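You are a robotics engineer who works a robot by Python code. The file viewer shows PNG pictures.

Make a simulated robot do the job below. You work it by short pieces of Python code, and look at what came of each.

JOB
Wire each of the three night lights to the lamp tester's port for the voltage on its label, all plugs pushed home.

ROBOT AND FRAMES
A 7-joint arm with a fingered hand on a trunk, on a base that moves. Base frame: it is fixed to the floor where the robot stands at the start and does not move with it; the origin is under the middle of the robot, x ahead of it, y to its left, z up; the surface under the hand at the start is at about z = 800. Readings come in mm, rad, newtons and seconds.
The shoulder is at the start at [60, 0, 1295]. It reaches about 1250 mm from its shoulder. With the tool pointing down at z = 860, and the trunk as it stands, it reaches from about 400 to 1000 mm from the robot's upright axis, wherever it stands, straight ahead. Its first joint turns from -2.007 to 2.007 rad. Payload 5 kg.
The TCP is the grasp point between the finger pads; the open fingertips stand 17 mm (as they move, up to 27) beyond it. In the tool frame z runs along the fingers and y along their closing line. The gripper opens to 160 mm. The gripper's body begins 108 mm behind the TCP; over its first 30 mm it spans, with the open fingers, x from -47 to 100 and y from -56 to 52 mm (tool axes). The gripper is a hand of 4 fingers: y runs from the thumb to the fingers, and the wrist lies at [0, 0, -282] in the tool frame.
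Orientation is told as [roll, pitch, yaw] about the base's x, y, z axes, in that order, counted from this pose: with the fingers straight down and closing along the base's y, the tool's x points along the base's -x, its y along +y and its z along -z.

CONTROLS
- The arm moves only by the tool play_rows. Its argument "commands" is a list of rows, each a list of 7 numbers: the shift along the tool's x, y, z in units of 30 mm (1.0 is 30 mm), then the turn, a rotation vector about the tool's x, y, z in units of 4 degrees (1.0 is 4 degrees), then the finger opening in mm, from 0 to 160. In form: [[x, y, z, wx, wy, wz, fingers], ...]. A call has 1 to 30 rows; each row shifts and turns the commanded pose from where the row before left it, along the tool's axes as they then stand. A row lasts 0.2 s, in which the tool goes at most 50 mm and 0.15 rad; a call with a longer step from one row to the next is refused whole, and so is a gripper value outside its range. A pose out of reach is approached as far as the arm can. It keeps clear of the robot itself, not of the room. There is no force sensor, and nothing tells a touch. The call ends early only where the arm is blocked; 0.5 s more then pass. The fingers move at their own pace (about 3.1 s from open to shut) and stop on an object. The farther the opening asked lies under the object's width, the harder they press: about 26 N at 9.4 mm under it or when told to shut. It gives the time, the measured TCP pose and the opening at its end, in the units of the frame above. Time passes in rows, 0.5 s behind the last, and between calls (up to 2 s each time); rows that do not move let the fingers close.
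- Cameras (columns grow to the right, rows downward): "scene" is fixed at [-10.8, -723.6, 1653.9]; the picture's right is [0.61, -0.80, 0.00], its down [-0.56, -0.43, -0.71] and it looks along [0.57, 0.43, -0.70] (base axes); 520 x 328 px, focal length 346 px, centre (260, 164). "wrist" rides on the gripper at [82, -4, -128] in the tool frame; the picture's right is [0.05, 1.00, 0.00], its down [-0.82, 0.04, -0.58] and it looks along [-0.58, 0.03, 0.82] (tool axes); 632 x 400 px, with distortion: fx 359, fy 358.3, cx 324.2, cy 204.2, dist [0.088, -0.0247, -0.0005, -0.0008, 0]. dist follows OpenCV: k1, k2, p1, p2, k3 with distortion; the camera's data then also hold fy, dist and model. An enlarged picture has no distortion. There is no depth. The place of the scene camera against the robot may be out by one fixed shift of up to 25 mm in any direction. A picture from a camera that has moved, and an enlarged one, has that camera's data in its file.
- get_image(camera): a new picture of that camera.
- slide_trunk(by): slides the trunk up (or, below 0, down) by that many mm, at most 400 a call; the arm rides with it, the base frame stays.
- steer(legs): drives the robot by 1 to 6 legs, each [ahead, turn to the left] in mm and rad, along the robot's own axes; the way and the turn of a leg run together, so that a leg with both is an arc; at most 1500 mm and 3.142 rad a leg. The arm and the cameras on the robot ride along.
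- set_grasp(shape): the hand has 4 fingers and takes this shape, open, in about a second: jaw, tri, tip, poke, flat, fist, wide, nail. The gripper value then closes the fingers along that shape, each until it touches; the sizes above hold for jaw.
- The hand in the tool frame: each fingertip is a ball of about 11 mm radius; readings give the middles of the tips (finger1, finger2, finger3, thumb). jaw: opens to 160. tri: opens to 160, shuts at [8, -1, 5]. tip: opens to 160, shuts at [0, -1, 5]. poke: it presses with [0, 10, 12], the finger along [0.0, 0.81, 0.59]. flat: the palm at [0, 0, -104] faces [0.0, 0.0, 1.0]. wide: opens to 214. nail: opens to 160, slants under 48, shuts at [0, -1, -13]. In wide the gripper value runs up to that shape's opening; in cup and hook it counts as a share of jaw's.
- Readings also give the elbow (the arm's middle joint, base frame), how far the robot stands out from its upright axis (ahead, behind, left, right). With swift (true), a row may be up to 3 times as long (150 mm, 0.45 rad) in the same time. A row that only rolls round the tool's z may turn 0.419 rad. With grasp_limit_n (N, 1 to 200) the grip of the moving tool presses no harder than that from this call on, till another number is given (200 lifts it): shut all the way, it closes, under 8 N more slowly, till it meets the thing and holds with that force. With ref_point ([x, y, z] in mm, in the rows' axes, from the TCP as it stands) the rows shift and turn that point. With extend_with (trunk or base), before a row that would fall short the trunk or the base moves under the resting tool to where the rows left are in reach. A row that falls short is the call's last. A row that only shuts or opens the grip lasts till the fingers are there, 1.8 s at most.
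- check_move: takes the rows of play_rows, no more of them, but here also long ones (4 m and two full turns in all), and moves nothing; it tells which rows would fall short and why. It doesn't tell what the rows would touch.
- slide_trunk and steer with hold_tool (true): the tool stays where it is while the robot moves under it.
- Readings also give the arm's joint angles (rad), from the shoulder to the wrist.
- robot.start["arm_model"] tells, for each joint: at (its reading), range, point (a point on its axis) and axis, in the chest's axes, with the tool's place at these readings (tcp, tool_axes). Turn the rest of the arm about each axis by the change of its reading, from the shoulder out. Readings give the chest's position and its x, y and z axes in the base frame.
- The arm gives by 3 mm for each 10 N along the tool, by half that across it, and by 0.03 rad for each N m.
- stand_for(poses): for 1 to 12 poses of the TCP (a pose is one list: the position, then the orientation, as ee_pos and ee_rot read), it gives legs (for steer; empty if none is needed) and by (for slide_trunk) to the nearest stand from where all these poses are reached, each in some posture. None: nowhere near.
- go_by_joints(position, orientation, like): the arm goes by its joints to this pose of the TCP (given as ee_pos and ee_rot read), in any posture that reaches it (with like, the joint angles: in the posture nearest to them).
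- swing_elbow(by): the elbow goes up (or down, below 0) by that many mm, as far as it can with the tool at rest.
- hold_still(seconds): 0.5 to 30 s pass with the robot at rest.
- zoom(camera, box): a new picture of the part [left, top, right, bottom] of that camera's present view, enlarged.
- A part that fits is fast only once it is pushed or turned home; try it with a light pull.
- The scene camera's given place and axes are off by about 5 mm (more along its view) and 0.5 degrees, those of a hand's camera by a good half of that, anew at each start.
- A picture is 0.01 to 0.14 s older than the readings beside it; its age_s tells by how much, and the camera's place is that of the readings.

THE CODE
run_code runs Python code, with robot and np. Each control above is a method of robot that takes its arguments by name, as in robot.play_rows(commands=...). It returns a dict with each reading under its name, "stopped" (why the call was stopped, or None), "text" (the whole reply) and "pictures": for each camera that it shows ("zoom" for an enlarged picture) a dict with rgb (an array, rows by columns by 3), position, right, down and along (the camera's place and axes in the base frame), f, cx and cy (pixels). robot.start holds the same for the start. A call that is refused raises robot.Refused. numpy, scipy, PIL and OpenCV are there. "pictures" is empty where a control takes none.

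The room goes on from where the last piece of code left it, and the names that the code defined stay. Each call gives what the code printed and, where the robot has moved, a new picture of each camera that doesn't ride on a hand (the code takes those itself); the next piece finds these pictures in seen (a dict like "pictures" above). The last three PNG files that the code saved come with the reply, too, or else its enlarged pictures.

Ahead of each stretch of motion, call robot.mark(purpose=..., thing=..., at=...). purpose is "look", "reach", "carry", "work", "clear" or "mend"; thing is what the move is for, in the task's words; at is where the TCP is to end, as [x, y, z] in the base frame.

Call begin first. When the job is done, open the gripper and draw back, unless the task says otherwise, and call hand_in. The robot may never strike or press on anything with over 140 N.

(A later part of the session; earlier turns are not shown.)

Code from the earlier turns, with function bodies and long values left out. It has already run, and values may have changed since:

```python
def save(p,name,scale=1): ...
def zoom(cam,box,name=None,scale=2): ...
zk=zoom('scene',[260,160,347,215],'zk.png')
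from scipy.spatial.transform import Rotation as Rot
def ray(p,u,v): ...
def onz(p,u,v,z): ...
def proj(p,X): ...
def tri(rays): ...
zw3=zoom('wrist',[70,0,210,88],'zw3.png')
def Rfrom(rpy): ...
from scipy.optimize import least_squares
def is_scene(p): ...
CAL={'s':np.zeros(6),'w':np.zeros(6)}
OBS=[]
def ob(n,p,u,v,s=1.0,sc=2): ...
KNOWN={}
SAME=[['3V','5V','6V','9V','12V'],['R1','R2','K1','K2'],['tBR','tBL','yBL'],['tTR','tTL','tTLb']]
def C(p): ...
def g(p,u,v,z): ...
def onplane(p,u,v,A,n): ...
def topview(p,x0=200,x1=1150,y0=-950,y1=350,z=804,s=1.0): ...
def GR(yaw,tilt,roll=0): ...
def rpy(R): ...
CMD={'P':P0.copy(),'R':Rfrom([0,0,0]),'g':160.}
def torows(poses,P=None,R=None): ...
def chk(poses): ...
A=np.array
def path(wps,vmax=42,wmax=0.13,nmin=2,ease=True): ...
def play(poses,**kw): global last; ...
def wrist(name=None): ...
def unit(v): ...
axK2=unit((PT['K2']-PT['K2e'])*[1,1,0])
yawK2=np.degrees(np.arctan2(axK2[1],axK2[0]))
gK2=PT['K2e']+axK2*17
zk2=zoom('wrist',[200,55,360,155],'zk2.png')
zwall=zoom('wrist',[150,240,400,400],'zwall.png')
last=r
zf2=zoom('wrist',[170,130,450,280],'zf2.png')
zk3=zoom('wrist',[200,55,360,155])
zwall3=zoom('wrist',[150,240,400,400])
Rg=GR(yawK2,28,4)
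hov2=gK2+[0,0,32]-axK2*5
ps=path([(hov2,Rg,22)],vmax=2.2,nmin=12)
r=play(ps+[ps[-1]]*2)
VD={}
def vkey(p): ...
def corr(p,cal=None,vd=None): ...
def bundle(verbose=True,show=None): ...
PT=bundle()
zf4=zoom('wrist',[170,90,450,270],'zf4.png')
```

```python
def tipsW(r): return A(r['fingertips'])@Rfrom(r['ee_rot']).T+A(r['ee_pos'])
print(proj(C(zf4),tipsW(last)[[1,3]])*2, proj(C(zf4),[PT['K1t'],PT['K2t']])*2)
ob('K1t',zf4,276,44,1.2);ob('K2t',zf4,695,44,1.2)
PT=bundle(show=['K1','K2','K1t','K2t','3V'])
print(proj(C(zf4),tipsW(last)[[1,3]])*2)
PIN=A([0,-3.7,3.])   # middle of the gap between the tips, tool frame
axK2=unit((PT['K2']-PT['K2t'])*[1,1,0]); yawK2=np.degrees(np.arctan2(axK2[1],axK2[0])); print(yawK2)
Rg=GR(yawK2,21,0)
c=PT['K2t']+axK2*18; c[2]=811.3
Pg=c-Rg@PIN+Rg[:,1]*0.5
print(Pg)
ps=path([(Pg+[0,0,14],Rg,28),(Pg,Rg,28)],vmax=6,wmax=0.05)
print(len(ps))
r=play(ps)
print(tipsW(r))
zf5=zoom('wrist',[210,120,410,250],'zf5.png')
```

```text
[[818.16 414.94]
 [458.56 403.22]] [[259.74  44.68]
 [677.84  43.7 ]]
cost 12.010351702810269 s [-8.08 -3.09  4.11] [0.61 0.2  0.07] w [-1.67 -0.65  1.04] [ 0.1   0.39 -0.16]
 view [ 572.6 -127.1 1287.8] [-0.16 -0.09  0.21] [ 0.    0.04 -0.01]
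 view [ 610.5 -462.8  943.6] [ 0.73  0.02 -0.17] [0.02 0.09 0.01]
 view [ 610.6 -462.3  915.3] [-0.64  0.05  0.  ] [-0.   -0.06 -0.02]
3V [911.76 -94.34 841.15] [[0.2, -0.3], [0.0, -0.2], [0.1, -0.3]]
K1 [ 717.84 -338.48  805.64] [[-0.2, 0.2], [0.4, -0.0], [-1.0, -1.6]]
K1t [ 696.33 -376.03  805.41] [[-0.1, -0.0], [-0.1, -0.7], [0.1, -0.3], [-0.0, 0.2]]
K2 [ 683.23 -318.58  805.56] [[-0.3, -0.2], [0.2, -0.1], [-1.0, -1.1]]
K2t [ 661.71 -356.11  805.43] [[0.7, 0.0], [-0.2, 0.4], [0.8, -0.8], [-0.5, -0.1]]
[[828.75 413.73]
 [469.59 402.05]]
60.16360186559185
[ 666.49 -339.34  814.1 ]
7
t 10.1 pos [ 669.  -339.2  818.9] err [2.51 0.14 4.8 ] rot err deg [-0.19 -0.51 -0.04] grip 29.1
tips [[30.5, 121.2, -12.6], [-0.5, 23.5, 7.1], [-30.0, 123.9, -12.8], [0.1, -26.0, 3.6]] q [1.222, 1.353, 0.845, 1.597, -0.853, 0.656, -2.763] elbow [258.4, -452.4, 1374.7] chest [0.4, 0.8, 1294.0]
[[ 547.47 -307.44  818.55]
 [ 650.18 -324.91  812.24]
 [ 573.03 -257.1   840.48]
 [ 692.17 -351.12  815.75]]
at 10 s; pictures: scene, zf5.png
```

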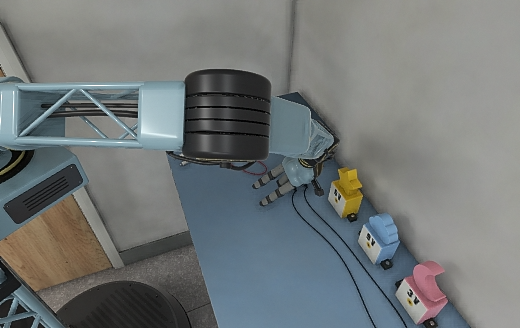

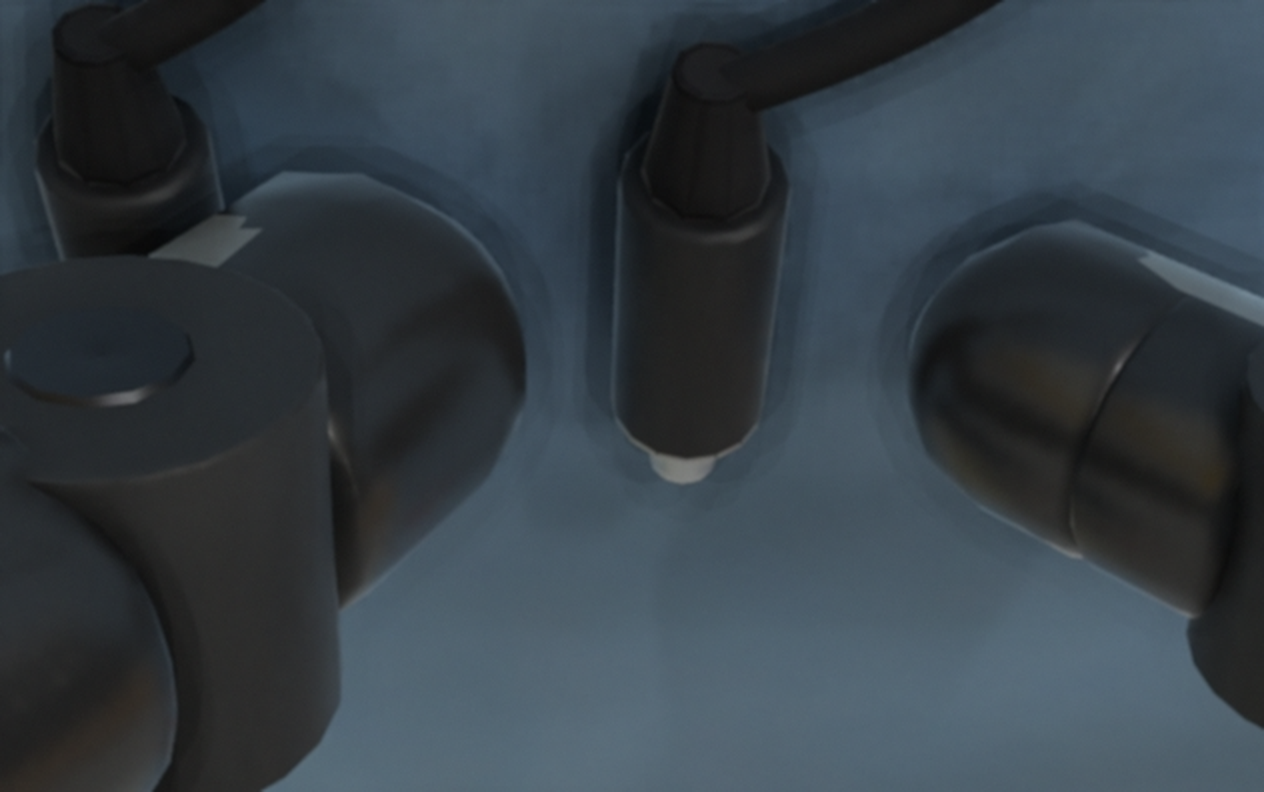

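```python
Pg2=Pg+[0,0,1.5]-axK2*1.5
r=play([(Pg2,Rg,28),(Pg2,Rg,0),(Pg2,Rg,0),(Pg2,Rg,0)],grasp_limit_n=15)
print(tipsW(r))
zf6=zoom('wrist',[210,120,410,250],'zf6.png')
```

```text
t 11.4 pos [ 669.  -341.7  820.1] err [ 3.26 -1.06  4.5 ] rot err deg [-0.4  -0.64  0.11] grip 9.8
tips [[31.1, 121.4, -11.8], [0.7, 12.9, 5.8], [-29.9, 122.5, -11.9], [0.0, -20.6, 4.2]] q [1.223, 1.353, 0.846, 1.593, -0.853, 0.656, -2.766] elbow [255.0, -453.5, 1375.1] chest [0.6, 0.6, 1293.9]
[[ 547.09 -310.4   818.4 ]
 [ 658.57 -334.11  814.27]
 [ 574.11 -260.28  840.31]
 [ 687.68 -350.63  816.45]]
at 11 s; pictures: scene, zf6.png
```

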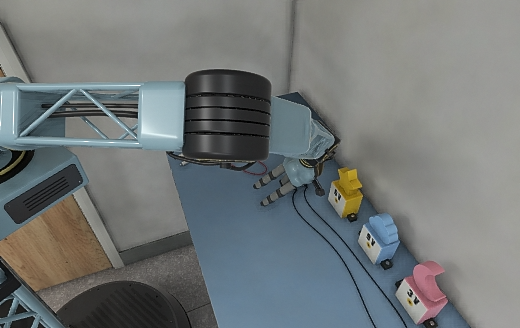

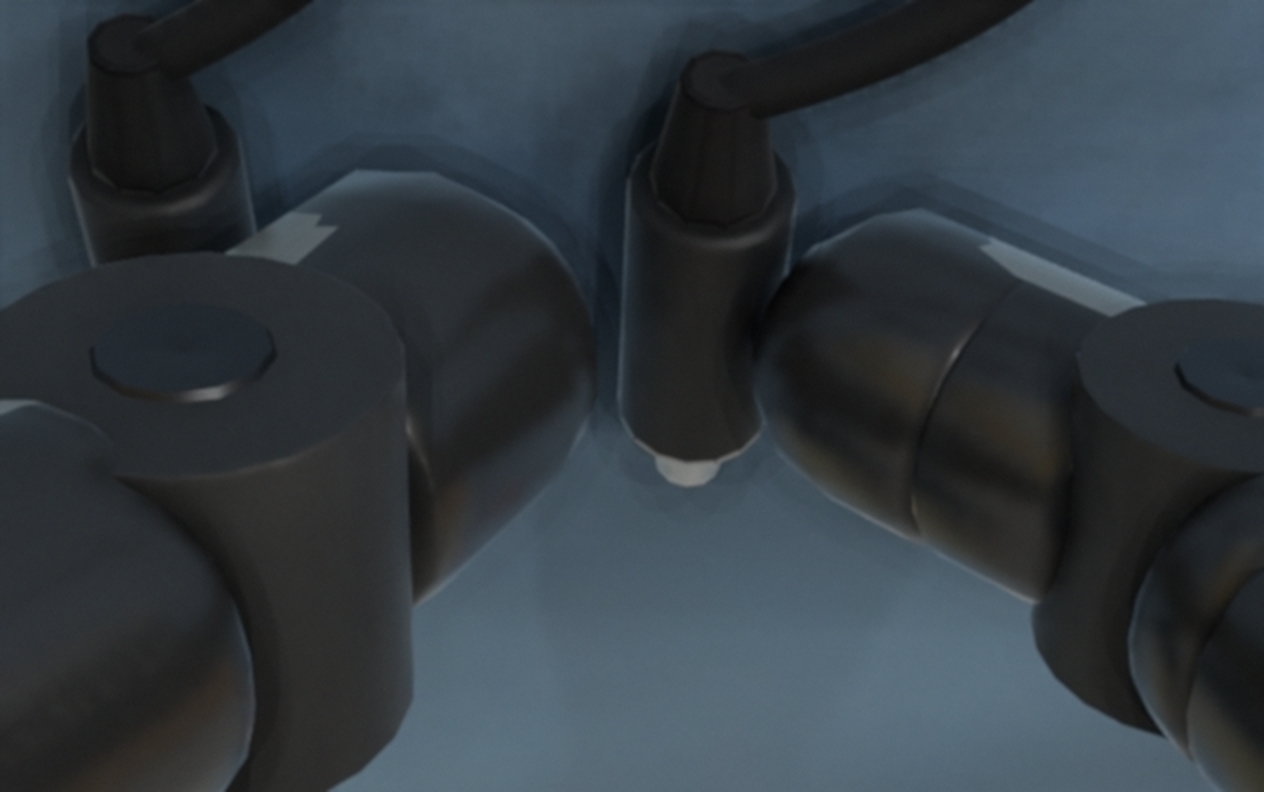

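```python
Pg3=Pg2+[0,0,2.5]
r=play([(Pg3,Rg,0)]*4)
print(tipsW(r))
zf7=zoom('wrist',[210,120,410,250],'zf7.png')
print(proj(C(zf7),[PT['K1t'],PT['K2t']])*2, proj(C(zf7),tipsW(r)[[1,3]])*2)
```

```text
t 12.9 pos [ 667.8 -340.5  820.1] err [2.06 0.14 2.  ] rot err deg [-0.08  0.04  0.05] grip 2.0
tips [[30.0, 115.4, -7.6], [0.5, 5.3, 4.5], [-29.5, 115.5, -7.0], [-0.2, -15.5, 3.9]] q [1.223, 1.353, 0.846, 1.592, -0.848, 0.668, -2.768] elbow [261.5, -451.8, 1374.7] chest [0.8, 0.4, 1293.8]
[[ 552.38 -309.86  816.49]
 [ 663.77 -336.88  815.72]
 [ 580.   -261.38  837.17]
 [ 682.04 -346.83  816.53]]
[[118.01  66.26]
 [722.21  99.41]] [[814.82 388.66]
 [520.17 387.36]]
at 13 s; pictures: scene, zf7.png
```

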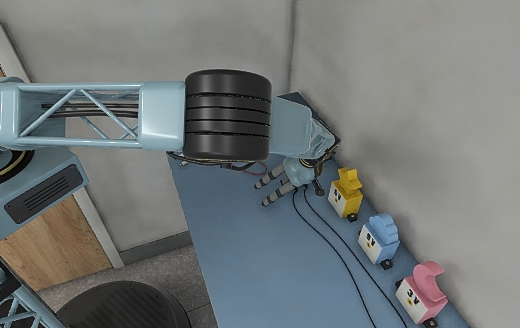

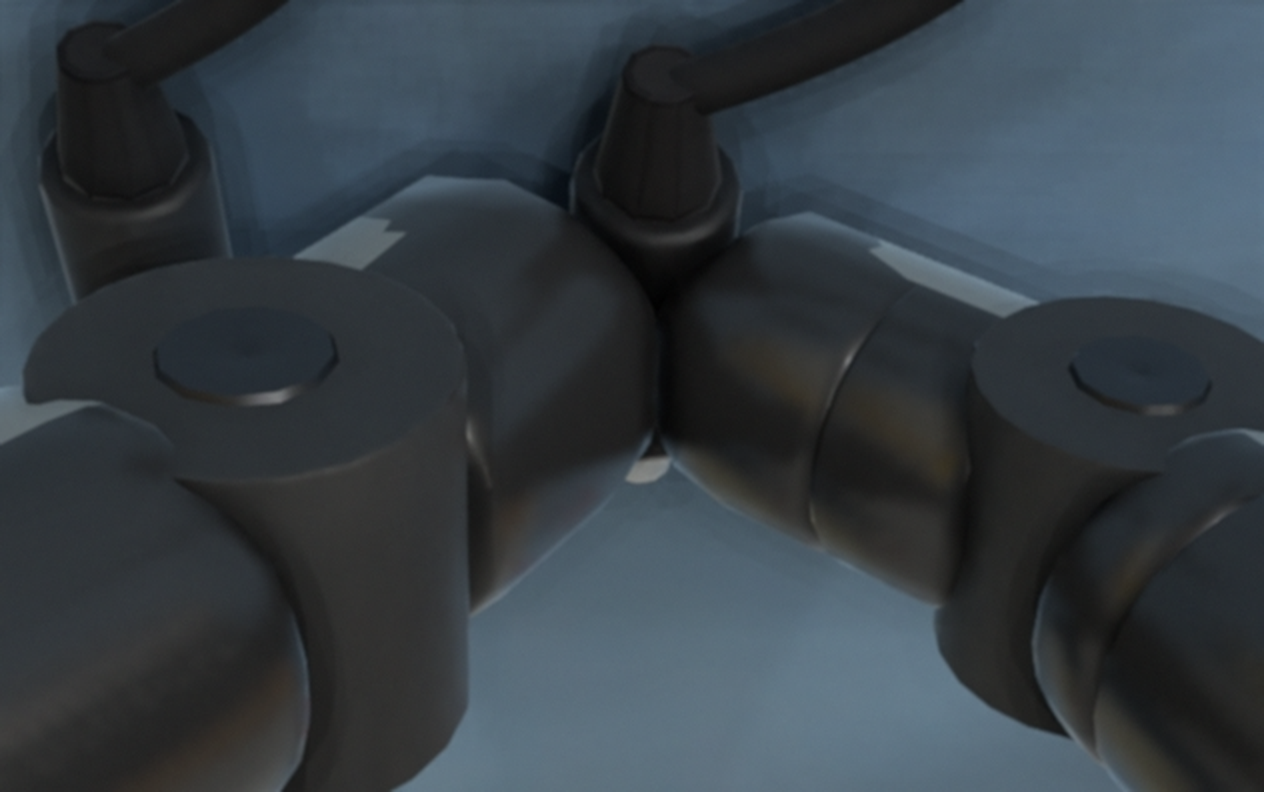

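```python
CT=np.stack([[0.0528,0.9986,0.0013],[-0.815,0.0438,-0.5778],[-0.5771,0.0295,0.8162]],1)
def toolcam(p):
    """the picture's camera in the tool frame (calibrated)"""
    q={k:v for k,v in p.items()}; d=CAL['w']
    q['position']=A([81.6,-3.8,-128.2])+CT@d[:3]
    q['right'],q['down'],q['along']=(CT@Rot.from_rotvec(d[3:]).as_matrix()).T
    return q
def onx(p,u,v,x):
    o,d=ray(toolcam(p),u/2,v/2); return o+d*(x-o[0])/d[0]
print('tips proj',proj(toolcam(zf2),[[0,20.2,-12.4],[0,-26.7,-15.8]])*2)
for x in (14,16,18): print(x,'thumb joint',onx(zf2,45,285,x),'finger joint',onx(zf2,1275,350,x-2))
for x in (4,6,8): print(x,'thumb nail',onx(zf2,488,256,x),'finger nail',onx(zf2,858,287,x))
for x in (14,16,18): print(x,'tip-shape thumb joint',onx(zf7,246,350,x),'finger joint',onx(zf7,1141,372,x-2))
ob('K1t',zf7,98,52,1.2); ob('K1t',zf6,128,44,1.5); ob('K1t',zf5,95,36,1.5)
PT=bundle(show=['K1','K2','K1t','K2t','3V'])
```

```text
tips proj [[932.21 410.68]
 [378.86 408.51]]
14 thumb joint [ 14.   -50.17 -21.16] finger joint [ 12.    45.07 -18.8 ]
16 thumb joint [ 16.   -48.85 -24.3 ] finger joint [ 14.    43.62 -21.92]
18 thumb joint [ 18.   -47.52 -27.43] finger joint [ 16.    42.16 -25.03]
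4 thumb nail [  4.   -19.45   3.12] finger nail [ 4.   14.43  0.87]
6 thumb nail [  6.   -19.08  -0.24] finger nail [ 6.   13.92 -2.43]
8 thumb nail [  8.   -18.72  -3.6 ] finger nail [ 8.   13.41 -5.73]
14 tip-shape thumb joint [ 14.   -28.71 -17.01] finger joint [ 12.    25.29 -11.15]
16 tip-shape thumb joint [ 16.   -28.02 -20.27] finger joint [ 14.    24.41 -14.49]
18 tip-shape thumb joint [ 18.   -27.33 -23.53] finger joint [ 16.    23.52 -17.83]
cost 14.1724520335353 s [-8.2  -2.83  3.2 ] [0.61 0.22 0.05] w [-1.66 -0.56  0.88] [ 0.09  0.38 -0.19]
 view [ 572.6 -127.1 1287.8] [-0.16 -0.14  0.23] [-0.    0.03 -0.  ]
 view [ 610.5 -462.8  943.6] [ 0.52 -0.25 -0.31] [0.05 0.07 0.  ]
 view [ 610.6 -462.3  915.3] [-0.84 -0.23 -0.12] [ 0.03 -0.08 -0.02]
 view [ 610.7 -446.5  909.7] [-0.4   0.14 -0.08] [-0.01 -0.04 -0.01]
 view [ 611.2 -449.5  910.9] [0.69 0.31 0.25] [-0.03  0.07  0.01]
 view [ 611.3 -449.2  910.7] [0.13 0.14 0.06] [-0.01  0.01 -0.  ]
3V [912.11 -94.45 840.94] [[0.2, -0.3], [0.0, -0.1], [0.2, -0.2]]
K1 [ 718.04 -338.83  805.42] [[-0.2, 0.2], [0.4, -0.0], [-1.0, -1.7]]
K1t [ 696.53 -376.43  805.19] [[-0.2, -0.2], [-0.1, -0.7], [0.1, -0.3], [-0.2, -0.0], [0.4, 0.2], [0.1, 0.1], [-0.3, 0.1]]
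K2 [ 683.4  -318.92  805.34] [[-0.3, -0.2], [0.2, -0.1], [-1.0, -1.1]]
K2t [ 661.85 -356.47  805.21] [[0.7, 0.1], [-0.2, 0.3], [0.8, -0.8], [-0.5, -0.2]]
at 13 s; pictures: none, as the robot has not moved
```

```python
robot.mark(purpose='mend',thing='black cable plug',at=[667,-339,805])
Rg=GR(yawK2,15,1)
r=play(path([(Pg3+[0,0,32],Rg,12)],vmax=12))
r=robot.set_grasp(shape='nail'); CMD['g']=160.
hov3=Pg3+[0,0,12]
ps=path([(hov3,Rg,17)],vmax=2,nmin=16)
r=play(ps+[ps[-1]]*2)
print(tipsW(r))
zf8=zoom('wrist',[170,90,450,270],'zf8.png')
```

```text
t 14.0 pos [ 666.4 -339.8  850.1] err [ 0.66  0.84 -0.  ] rot err deg [ 0.07  0.09 -0.11] grip 12.6
tips [[29.9, 122.5, -13.5], [-0.6, 14.9, 6.2], [-29.7, 122.1, -12.5], [-0.7, -19.6, 3.9]] q [1.159, 1.255, 0.805, 1.623, -0.86, 0.698, -2.669] elbow [282.5, -432.5, 1419.4] chest [0.2, -0.8, 1294.4]
t 21.7 pos [ 667.  -339.9  830.5] err [1.26 0.74 0.4 ] rot err deg [ 0.07  0.09 -0.11] grip 17.4
tips [[29.6, 125.4, -14.5], [-0.2, 19.2, -11.1], [-30.1, 124.3, -14.8], [0.2, -21.5, -14.4]] q [1.148, 1.283, 0.787, 1.607, -0.871, 0.681, -2.672] elbow [289.2, -431.5, 1406.4] chest [0.1, -0.5, 1294.4]
[[ 542.32 -305.41  839.26]
 [ 649.21 -332.75  841.64]
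 [ 572.28 -256.21  854.99]
 [ 683.9  -354.16  843.94]]
at 22 s; pictures: scene, zf8.png
```

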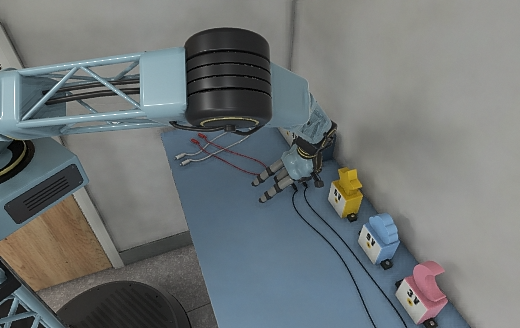

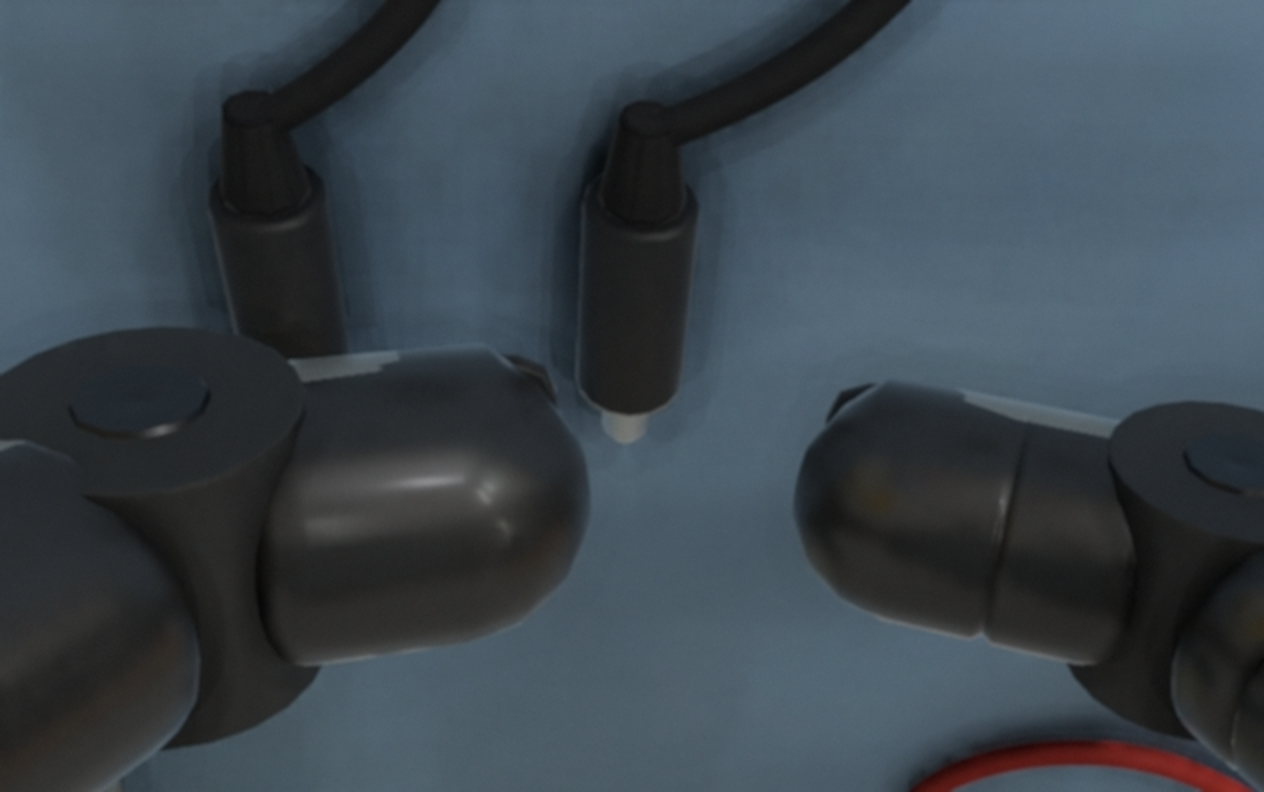

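```python
ZP=805.2
print('K1t check',g(zf8,249,109,ZP),PT['K1t'])
T=g(zf8,647,119,ZP); F=g(zf8,629,378,ZP); Rr=g(zf8,640,200,ZP)
ax=unit(F-T); print(T,Rr,F,np.degrees(np.arctan2(ax[1],ax[0])),(Rr-T)@ax,(F-T)@ax)
def graspPose(T,ax,tilt=15,roll=0.3,along=19.0,z=799.5):
    R=GR(np.degrees(np.arctan2(ax[1],ax[0])),tilt,roll)
    c=T+ax*along; c[2]=z
    return c-R@A([0,-0.3,0.]),R
Pg,Rg=graspPose(T,ax,z=801)
print(Pg)
robot.mark(purpose='reach',thing='black cable plug',at=[float(x) for x in Pg])
r=play(path([(Pg+[0,0,12],Rg,17),(Pg,Rg,17)],vmax=6,wmax=0.05))
print(tipsW(r))
zf9=zoom('wrist',[210,120,410,250],'zf9.png')
```

```text
K1t check [ 695.56 -376.29  805.2 ] [ 696.53 -376.43  805.19]
[ 661.94 -357.95  805.2 ] [ 667.24 -349.44  805.2 ] [ 680.53 -327.15  805.2 ] 58.88430797787207 10.029097110816162 35.97528571758028
[ 671.5  -341.53  801.  ]
t 23.3 pos [ 672.1 -342.   804.9] err [ 0.6  -0.47  3.9 ] rot err deg [-0.22 -0.61 -0.02] grip 17.7
tips [[29.6, 125.4, -14.5], [-0.2, 19.2, -11.1], [-30.1, 124.3, -14.8], [-0.1, -19.3, -15.3]] q [1.131, 1.312, 0.757, 1.588, -0.892, 0.627, -2.651] elbow [296.3, -432.3, 1393.5] chest [-0.9, -0.9, 1294.4]
[[ 548.   -304.85  810.45]
 [ 654.21 -334.36  815.56]
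 [ 578.62 -256.1   826.32]
 [ 686.53 -355.27  819.81]]
at 23 s; pictures: scene, zf9.png
```

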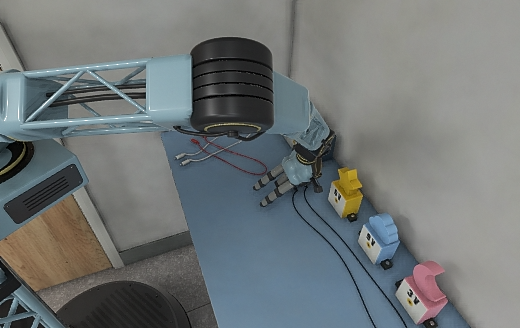

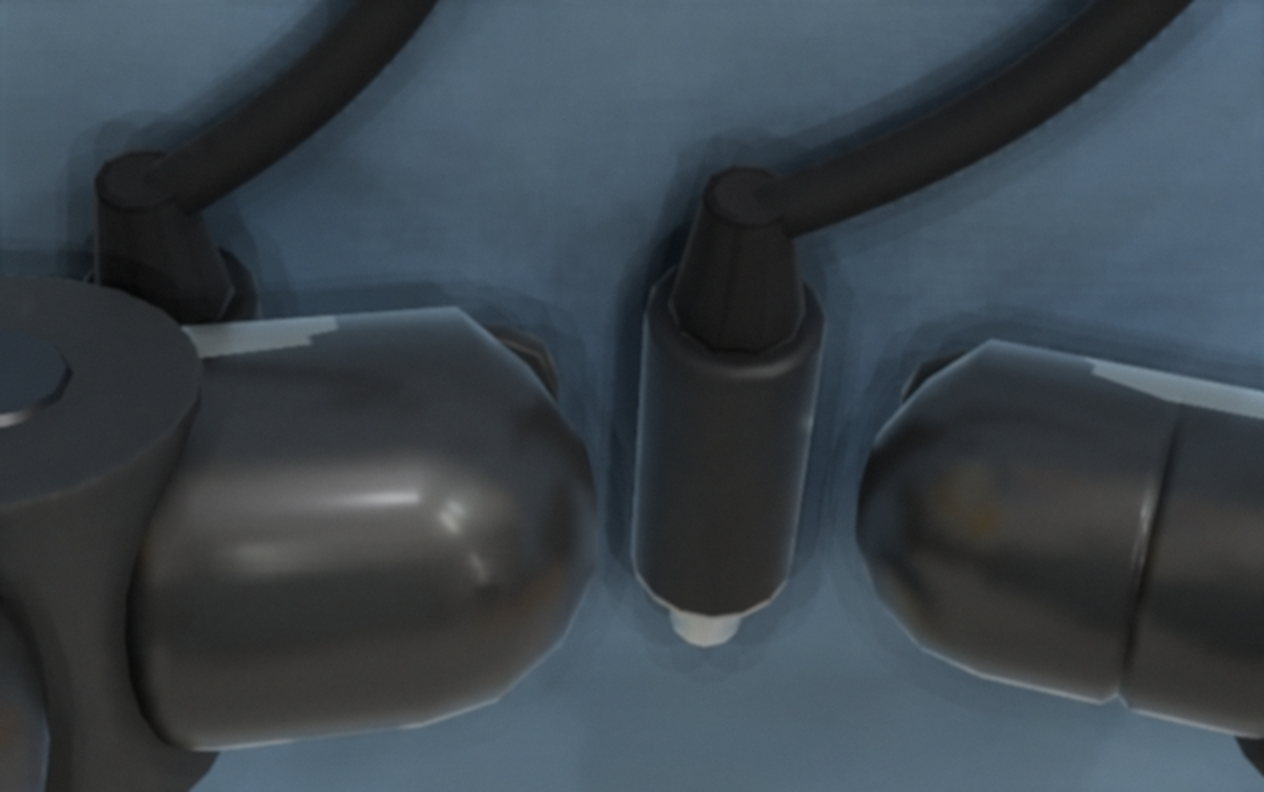

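```python
print('K1t',g(zf9,138,180,ZP),'K2t',g(zf9,744,195,ZP))
Pg,Rg=graspPose(T,ax,tilt=13,roll=1.5,z=799.5,along=18.5)
r=play(path([(Pg,Rg,9)],nmin=3)+[(Pg,Rg,9)])
print(tipsW(r))
zf10=zoom('wrist',[210,120,410,250],'zf10.png')
```

```text
K1t [ 696.72 -376.14  805.2 ] K2t [ 663.74 -358.07  805.2 ]
t 24.6 pos [ 671.5 -342.4  805.9] err [ 0.26 -0.44  6.39] rot err deg [-0.11  0.01  0.01] grip 9.4
tips [[29.7, 115.7, -8.4], [0.3, 13.1, -14.4], [-29.9, 106.9, -1.7], [0.4, -15.6, -16.0]] q [1.096, 1.306, 0.742, 1.566, -0.887, 0.67, -2.63] elbow [312.7, -420.9, 1396.6] chest [-1.2, -0.7, 1294.2]
[[ 556.58 -309.05  810.39]
 [ 658.78 -338.82  820.2 ]
 [ 595.05 -262.66  816.94]
 [ 683.14 -354.05  821.01]]
at 25 s; pictures: scene, zf10.png
```

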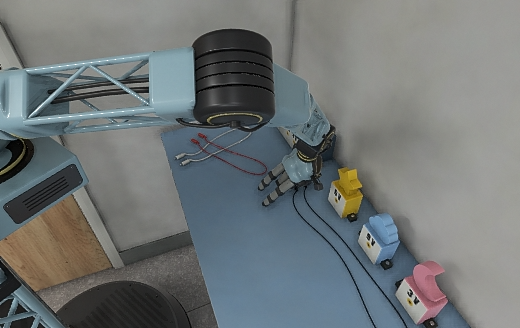

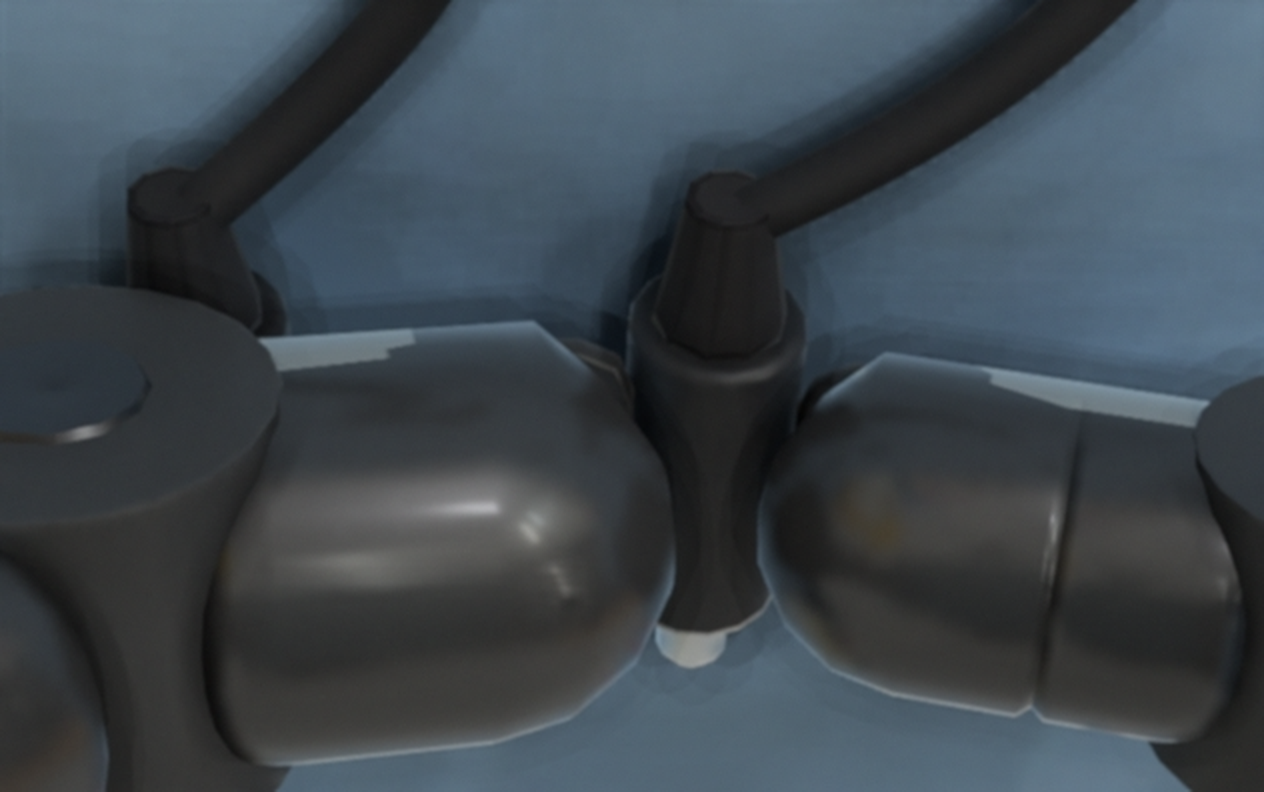

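```python
side=unit(Rg[:,1]*[1,1,0])
Pa=Pg+[0,0,6]
Pb=Pa+side*11
Pc=Pg+side*17+[0,0,0.5]
r=play(path([(Pa,Rg,9),(Pb,Rg,9),(Pb+side*5+[0,0,-1],Rg,9),(Pc,Rg,9)],vmax=4.5,ease=False))
print(tipsW(r))
zf11=zoom('wrist',[170,100,410,250],'zf11.png')
```

```text
t 26.3 pos [ 658.3 -333.6  805.8] err [ 1.61 -0.43  5.79] rot err deg [-0.38 -0.54  0.09] grip 8.5
tips [[30.3, 123.9, -14.4], [-1.4, 14.9, -12.6], [-30.0, 124.0, -14.7], [-0.4, -16.8, -14.3]] q [1.107, 1.281, 0.723, 1.627, -0.904, 0.62, -2.602] elbow [303.7, -420.6, 1402.8] chest [-1.0, -0.8, 1294.3]
[[ 535.34 -297.88  814.85]
 [ 644.94 -327.27  818.61]
 [ 565.68 -247.63  828.66]
 [ 671.42 -344.78  819.58]]
at 26 s; pictures: scene, zf11.png
```

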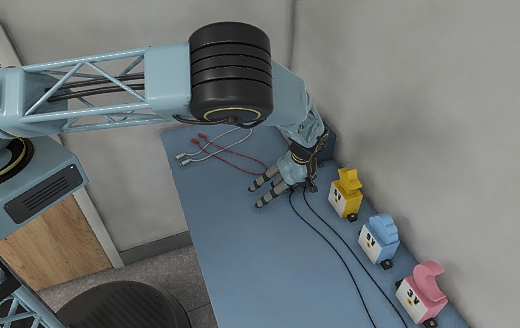

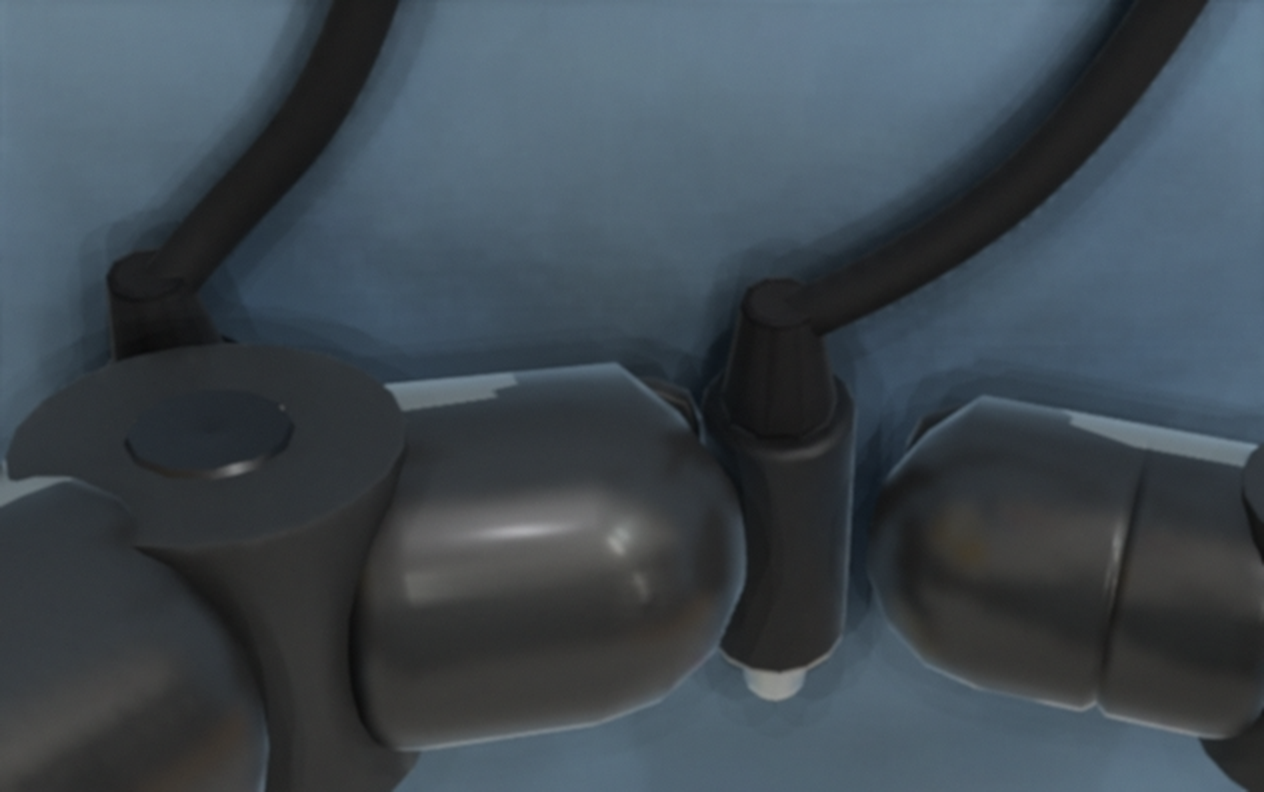

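```python
def totool(X,r=None):
    r=r or last; return Rfrom(r['ee_rot']).T@(A(X)-A(r['ee_pos']))
k1=g(zf11,148,275,ZP);k2=g(zf11,775,302,ZP)
print(k1,k2,totool(k1),totool(k2),np.linalg.norm(k1-k2))
print('joint',onx(zf11,210,430,16))
zs3=zoom('scene',[270,160,340,204],'zs3.png')
zn=zoom('wrist',[270,150,380,220],'zn.png')
```

```text
[ 690.87 -374.22  805.2 ] [ 653.01 -351.2   805.2 ] [ 17.54 -48.85  -4.15] [17.47 -4.54 -3.47] 44.311975069986495
joint [ 16.   -39.25 -24.25]
at 26 s; pictures: zs3.png, zn.png
```

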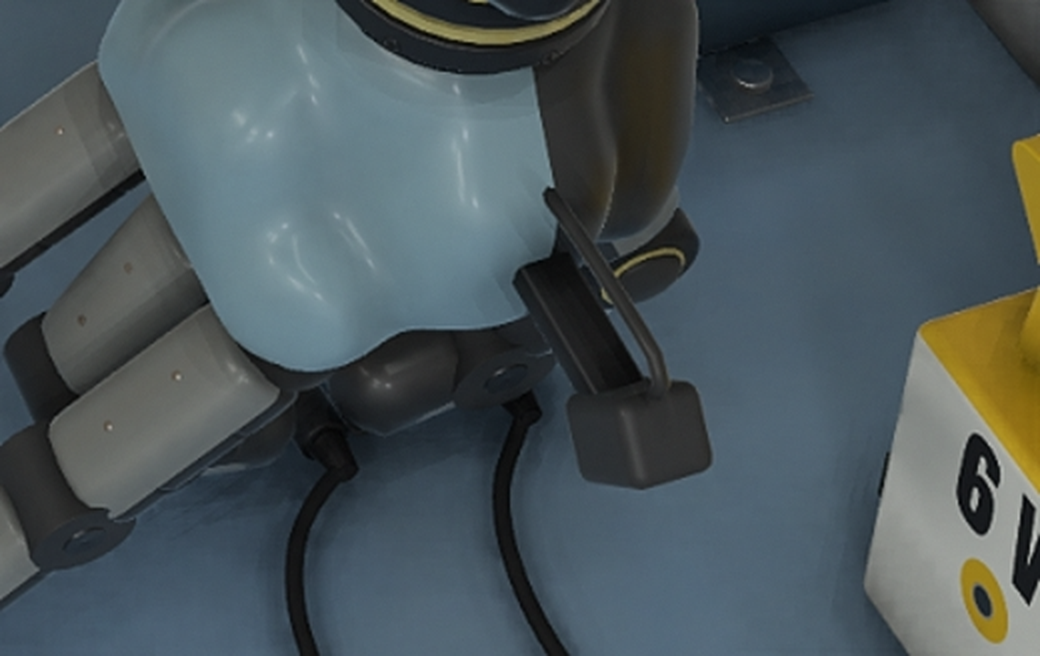

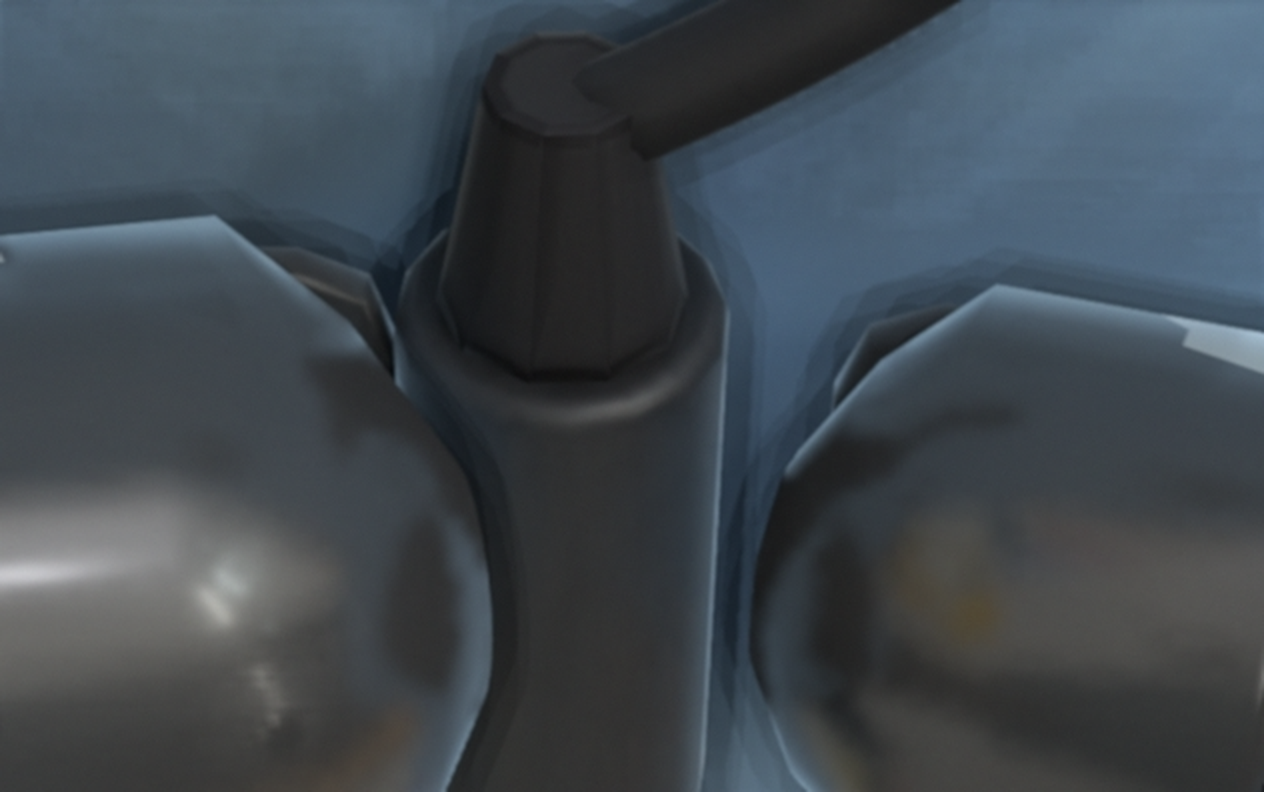

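```python
X,e=tri([ray(C(zs3),506/2,378/2),ray(C(zf11),210/2,430/2)]); print('joint',totool(X),e)
X,e=tri([ray(C(zs3),347/2,468/2),ray(C(zf11),775/2,302/2)]); print('K2t',X,e)
zs4=zoom('scene',[240,180,290,212],'zs4.png')
print(proj(C(zs4),tipsW(last))*2, zs4['f'])
for x in (4,5,6,7): print(x,'thumb nail',onx(zn,370,272,x),'finger nail',onx(zn,868,328,x))
```

```text
joint [  9.69 -43.62 -12.03] [0.2, 0.2]
K2t [ 654.51 -348.77  803.14] [0.8, 0.8]
[[ 396.63  504.83]
 [ 962.49  148.66]
 [ 258.    176.19]
 [1146.82   95.78]] 3547.6
4 thumb nail [  4.   -10.02   4.13] finger nail [4.   8.54 1.88]
5 thumb nail [ 5.   -9.96  2.44] finger nail [5.   8.36 0.21]
6 thumb nail [ 6.   -9.9   0.74] finger nail [ 6.    8.18 -1.45]
7 thumb nail [ 7.   -9.84 -0.95] finger nail [ 7.    8.   -3.12]
at 26 s; pictures: zs4.png
```

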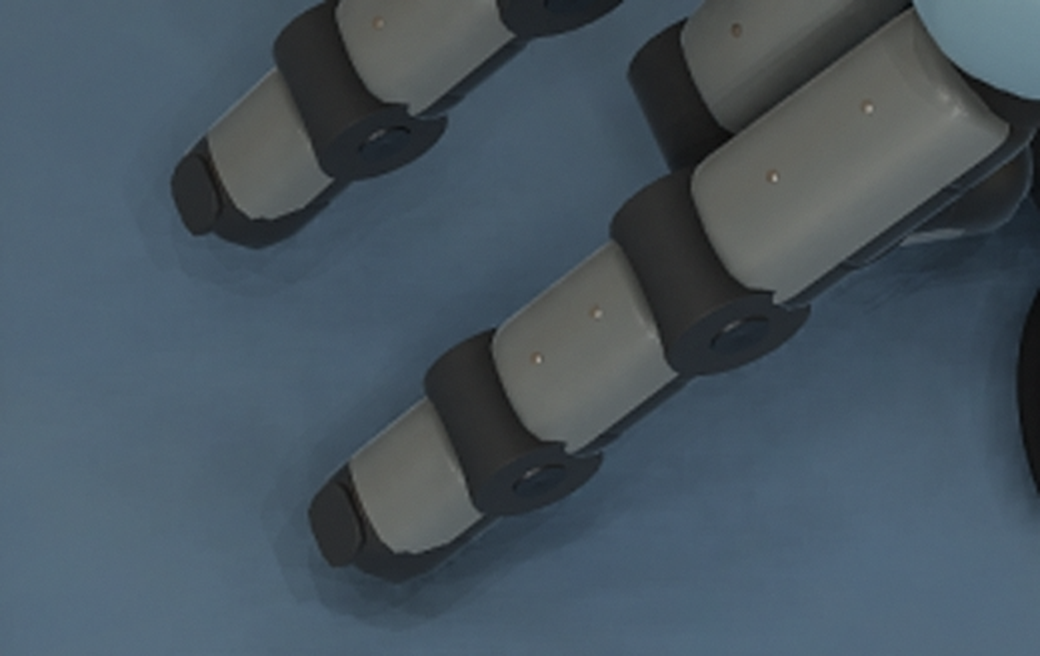

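```python
Pg0,Rg=graspPose(T,ax,tilt=13,roll=0.8,z=799.5,along=18.5)
Pa=Pc.copy(); Pa[2]=807.6
Pd=Pg0+side*33; Pd[2]=798.5
r=play(path([(Pa,Rg,9),(Pa+side*10,Rg,9),(Pa+side*16+[0,0,-1.5],Rg,9),(Pd,Rg,9)],vmax=4.5,ease=False))
print(tipsW(r))
zf12=zoom('wrist',[150,100,410,250],'zf12.png')
```

```text
t 28.6 pos [ 643.8 -326.   800.6] err [ 0.81 -1.09  2.1 ] rot err deg [-0.1   0.04 -0.15] grip 9.0
tips [[29.9, 125.5, -15.2], [-1.4, 14.9, -12.6], [-30.0, 124.0, -14.7], [-0.4, -16.8, -14.3]] q [1.11, 1.267, 0.703, 1.67, -0.916, 0.585, -2.58] elbow [302.1, -422.1, 1410.2] chest [-0.5, -1.1, 1294.3]
[[ 519.74 -288.74  810.46]
 [ 630.46 -319.59  813.4 ]
 [ 551.54 -239.61  823.31]
 [ 656.87 -337.21  814.4 ]]
at 29 s; pictures: scene, zf12.png
```

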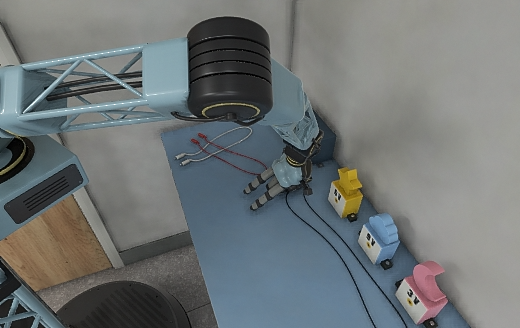

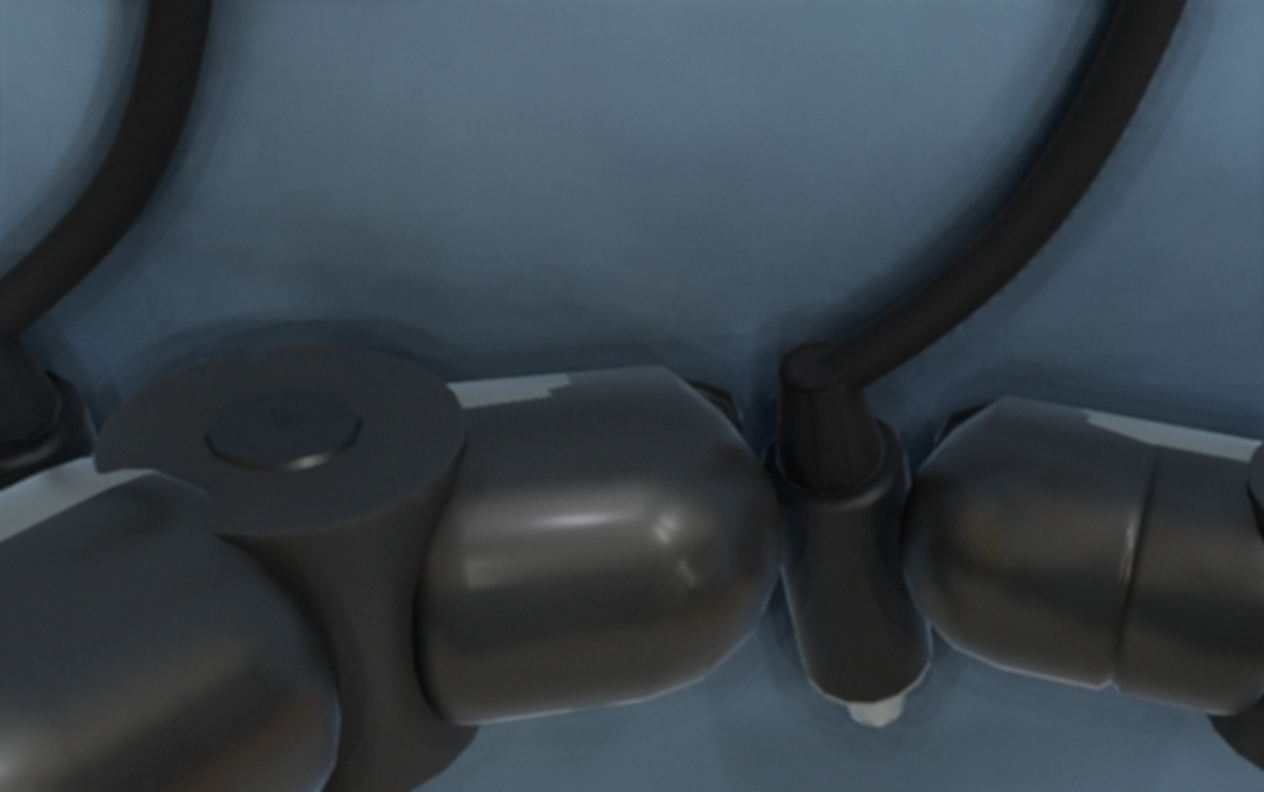

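```python
t_=g(zf12,812,367,ZP); f_=g(zf12,870,660,ZP); print(totool(t_),totool(f_),np.linalg.norm(f_-t_))
r=play([(Pd,Rg,0)]*3,grasp_limit_n=6)
print(tipsW(r))
zf13=zoom('wrist',[250,140,410,240],'zf13.png')
```

```text
[13.3  -3.06 -7.81] [-21.89   3.95   0.35] 36.798148743676286
t 29.7 pos [ 641.8 -325.8  800.3] err [-1.19 -0.89  1.8 ] rot err deg [ 0.06  0.86 -0.03] grip 7.0
tips [[29.7, 122.1, -13.2], [0.4, 13.9, -10.9], [-29.6, 114.1, -6.6], [0.3, -15.8, -13.2]] q [1.108, 1.271, 0.705, 1.665, -0.911, 0.599, -2.583] elbow [301.4, -421.2, 1412.9] chest [-0.6, -1.1, 1294.2]
[[ 521.01 -290.02  810.03]
 [ 628.72 -321.13  811.23]
 [ 558.69 -243.49  816.32]
 [ 653.97 -336.87  812.68]]
at 30 s; pictures: scene, zf13.png
```

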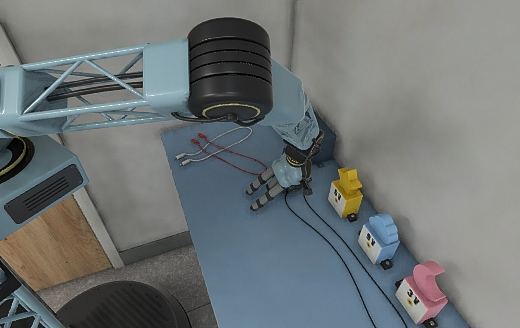

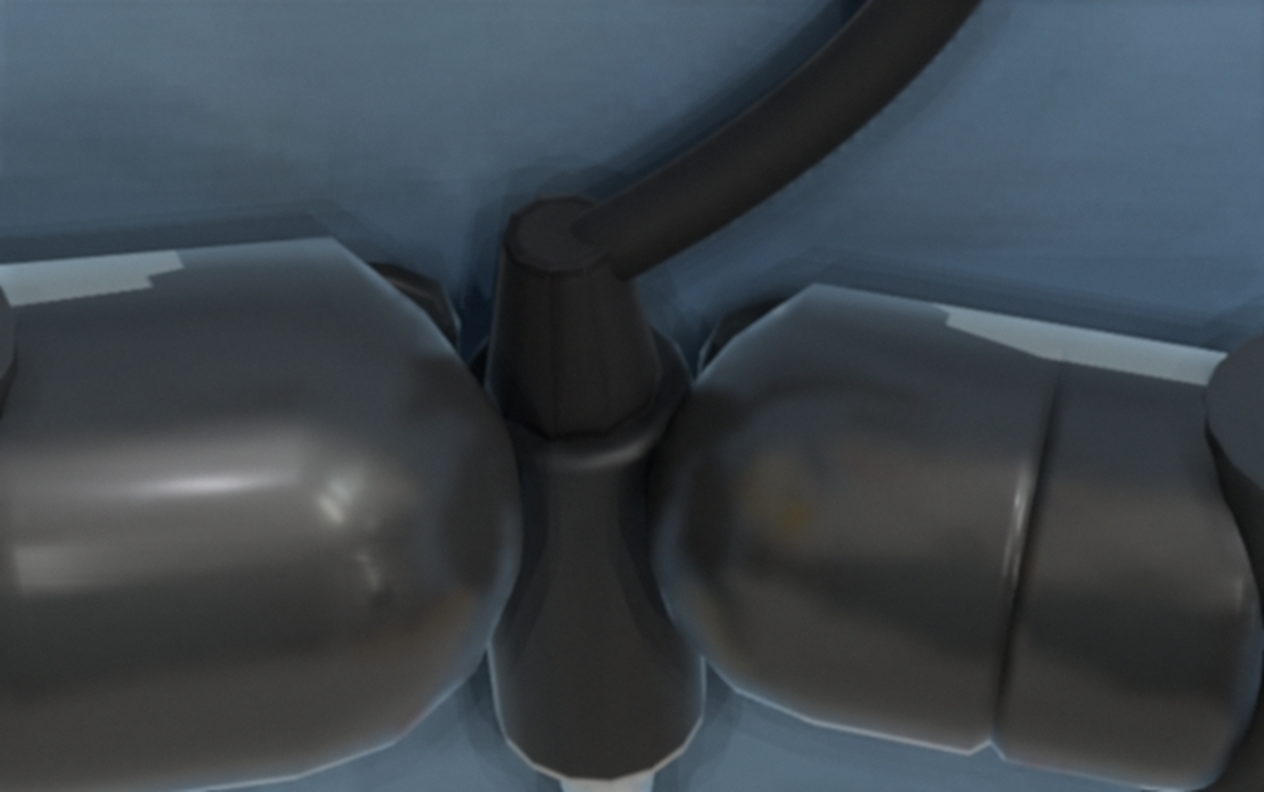

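```python
zf14=zoom('wrist',[250,150,410,260],'zf14.png')
t_=g(zf13,556,233,ZP); print('tail',t_,totool(t_)); 
tw=tipsW(last)[[1,3]].mean(0); print('balls along',(tw-t_)@ax, 'above',tw[2]-ZP)
zs5=zoom('scene',[265,170,325,208],'zs5.png')
```

```text
tail [ 635.69 -339.32  805.2 ] [13.29 -1.63 -8.04]
balls along 11.7557140848359 above 6.75261896800032
at 30 s; pictures: zf14.png, zs5.png
```

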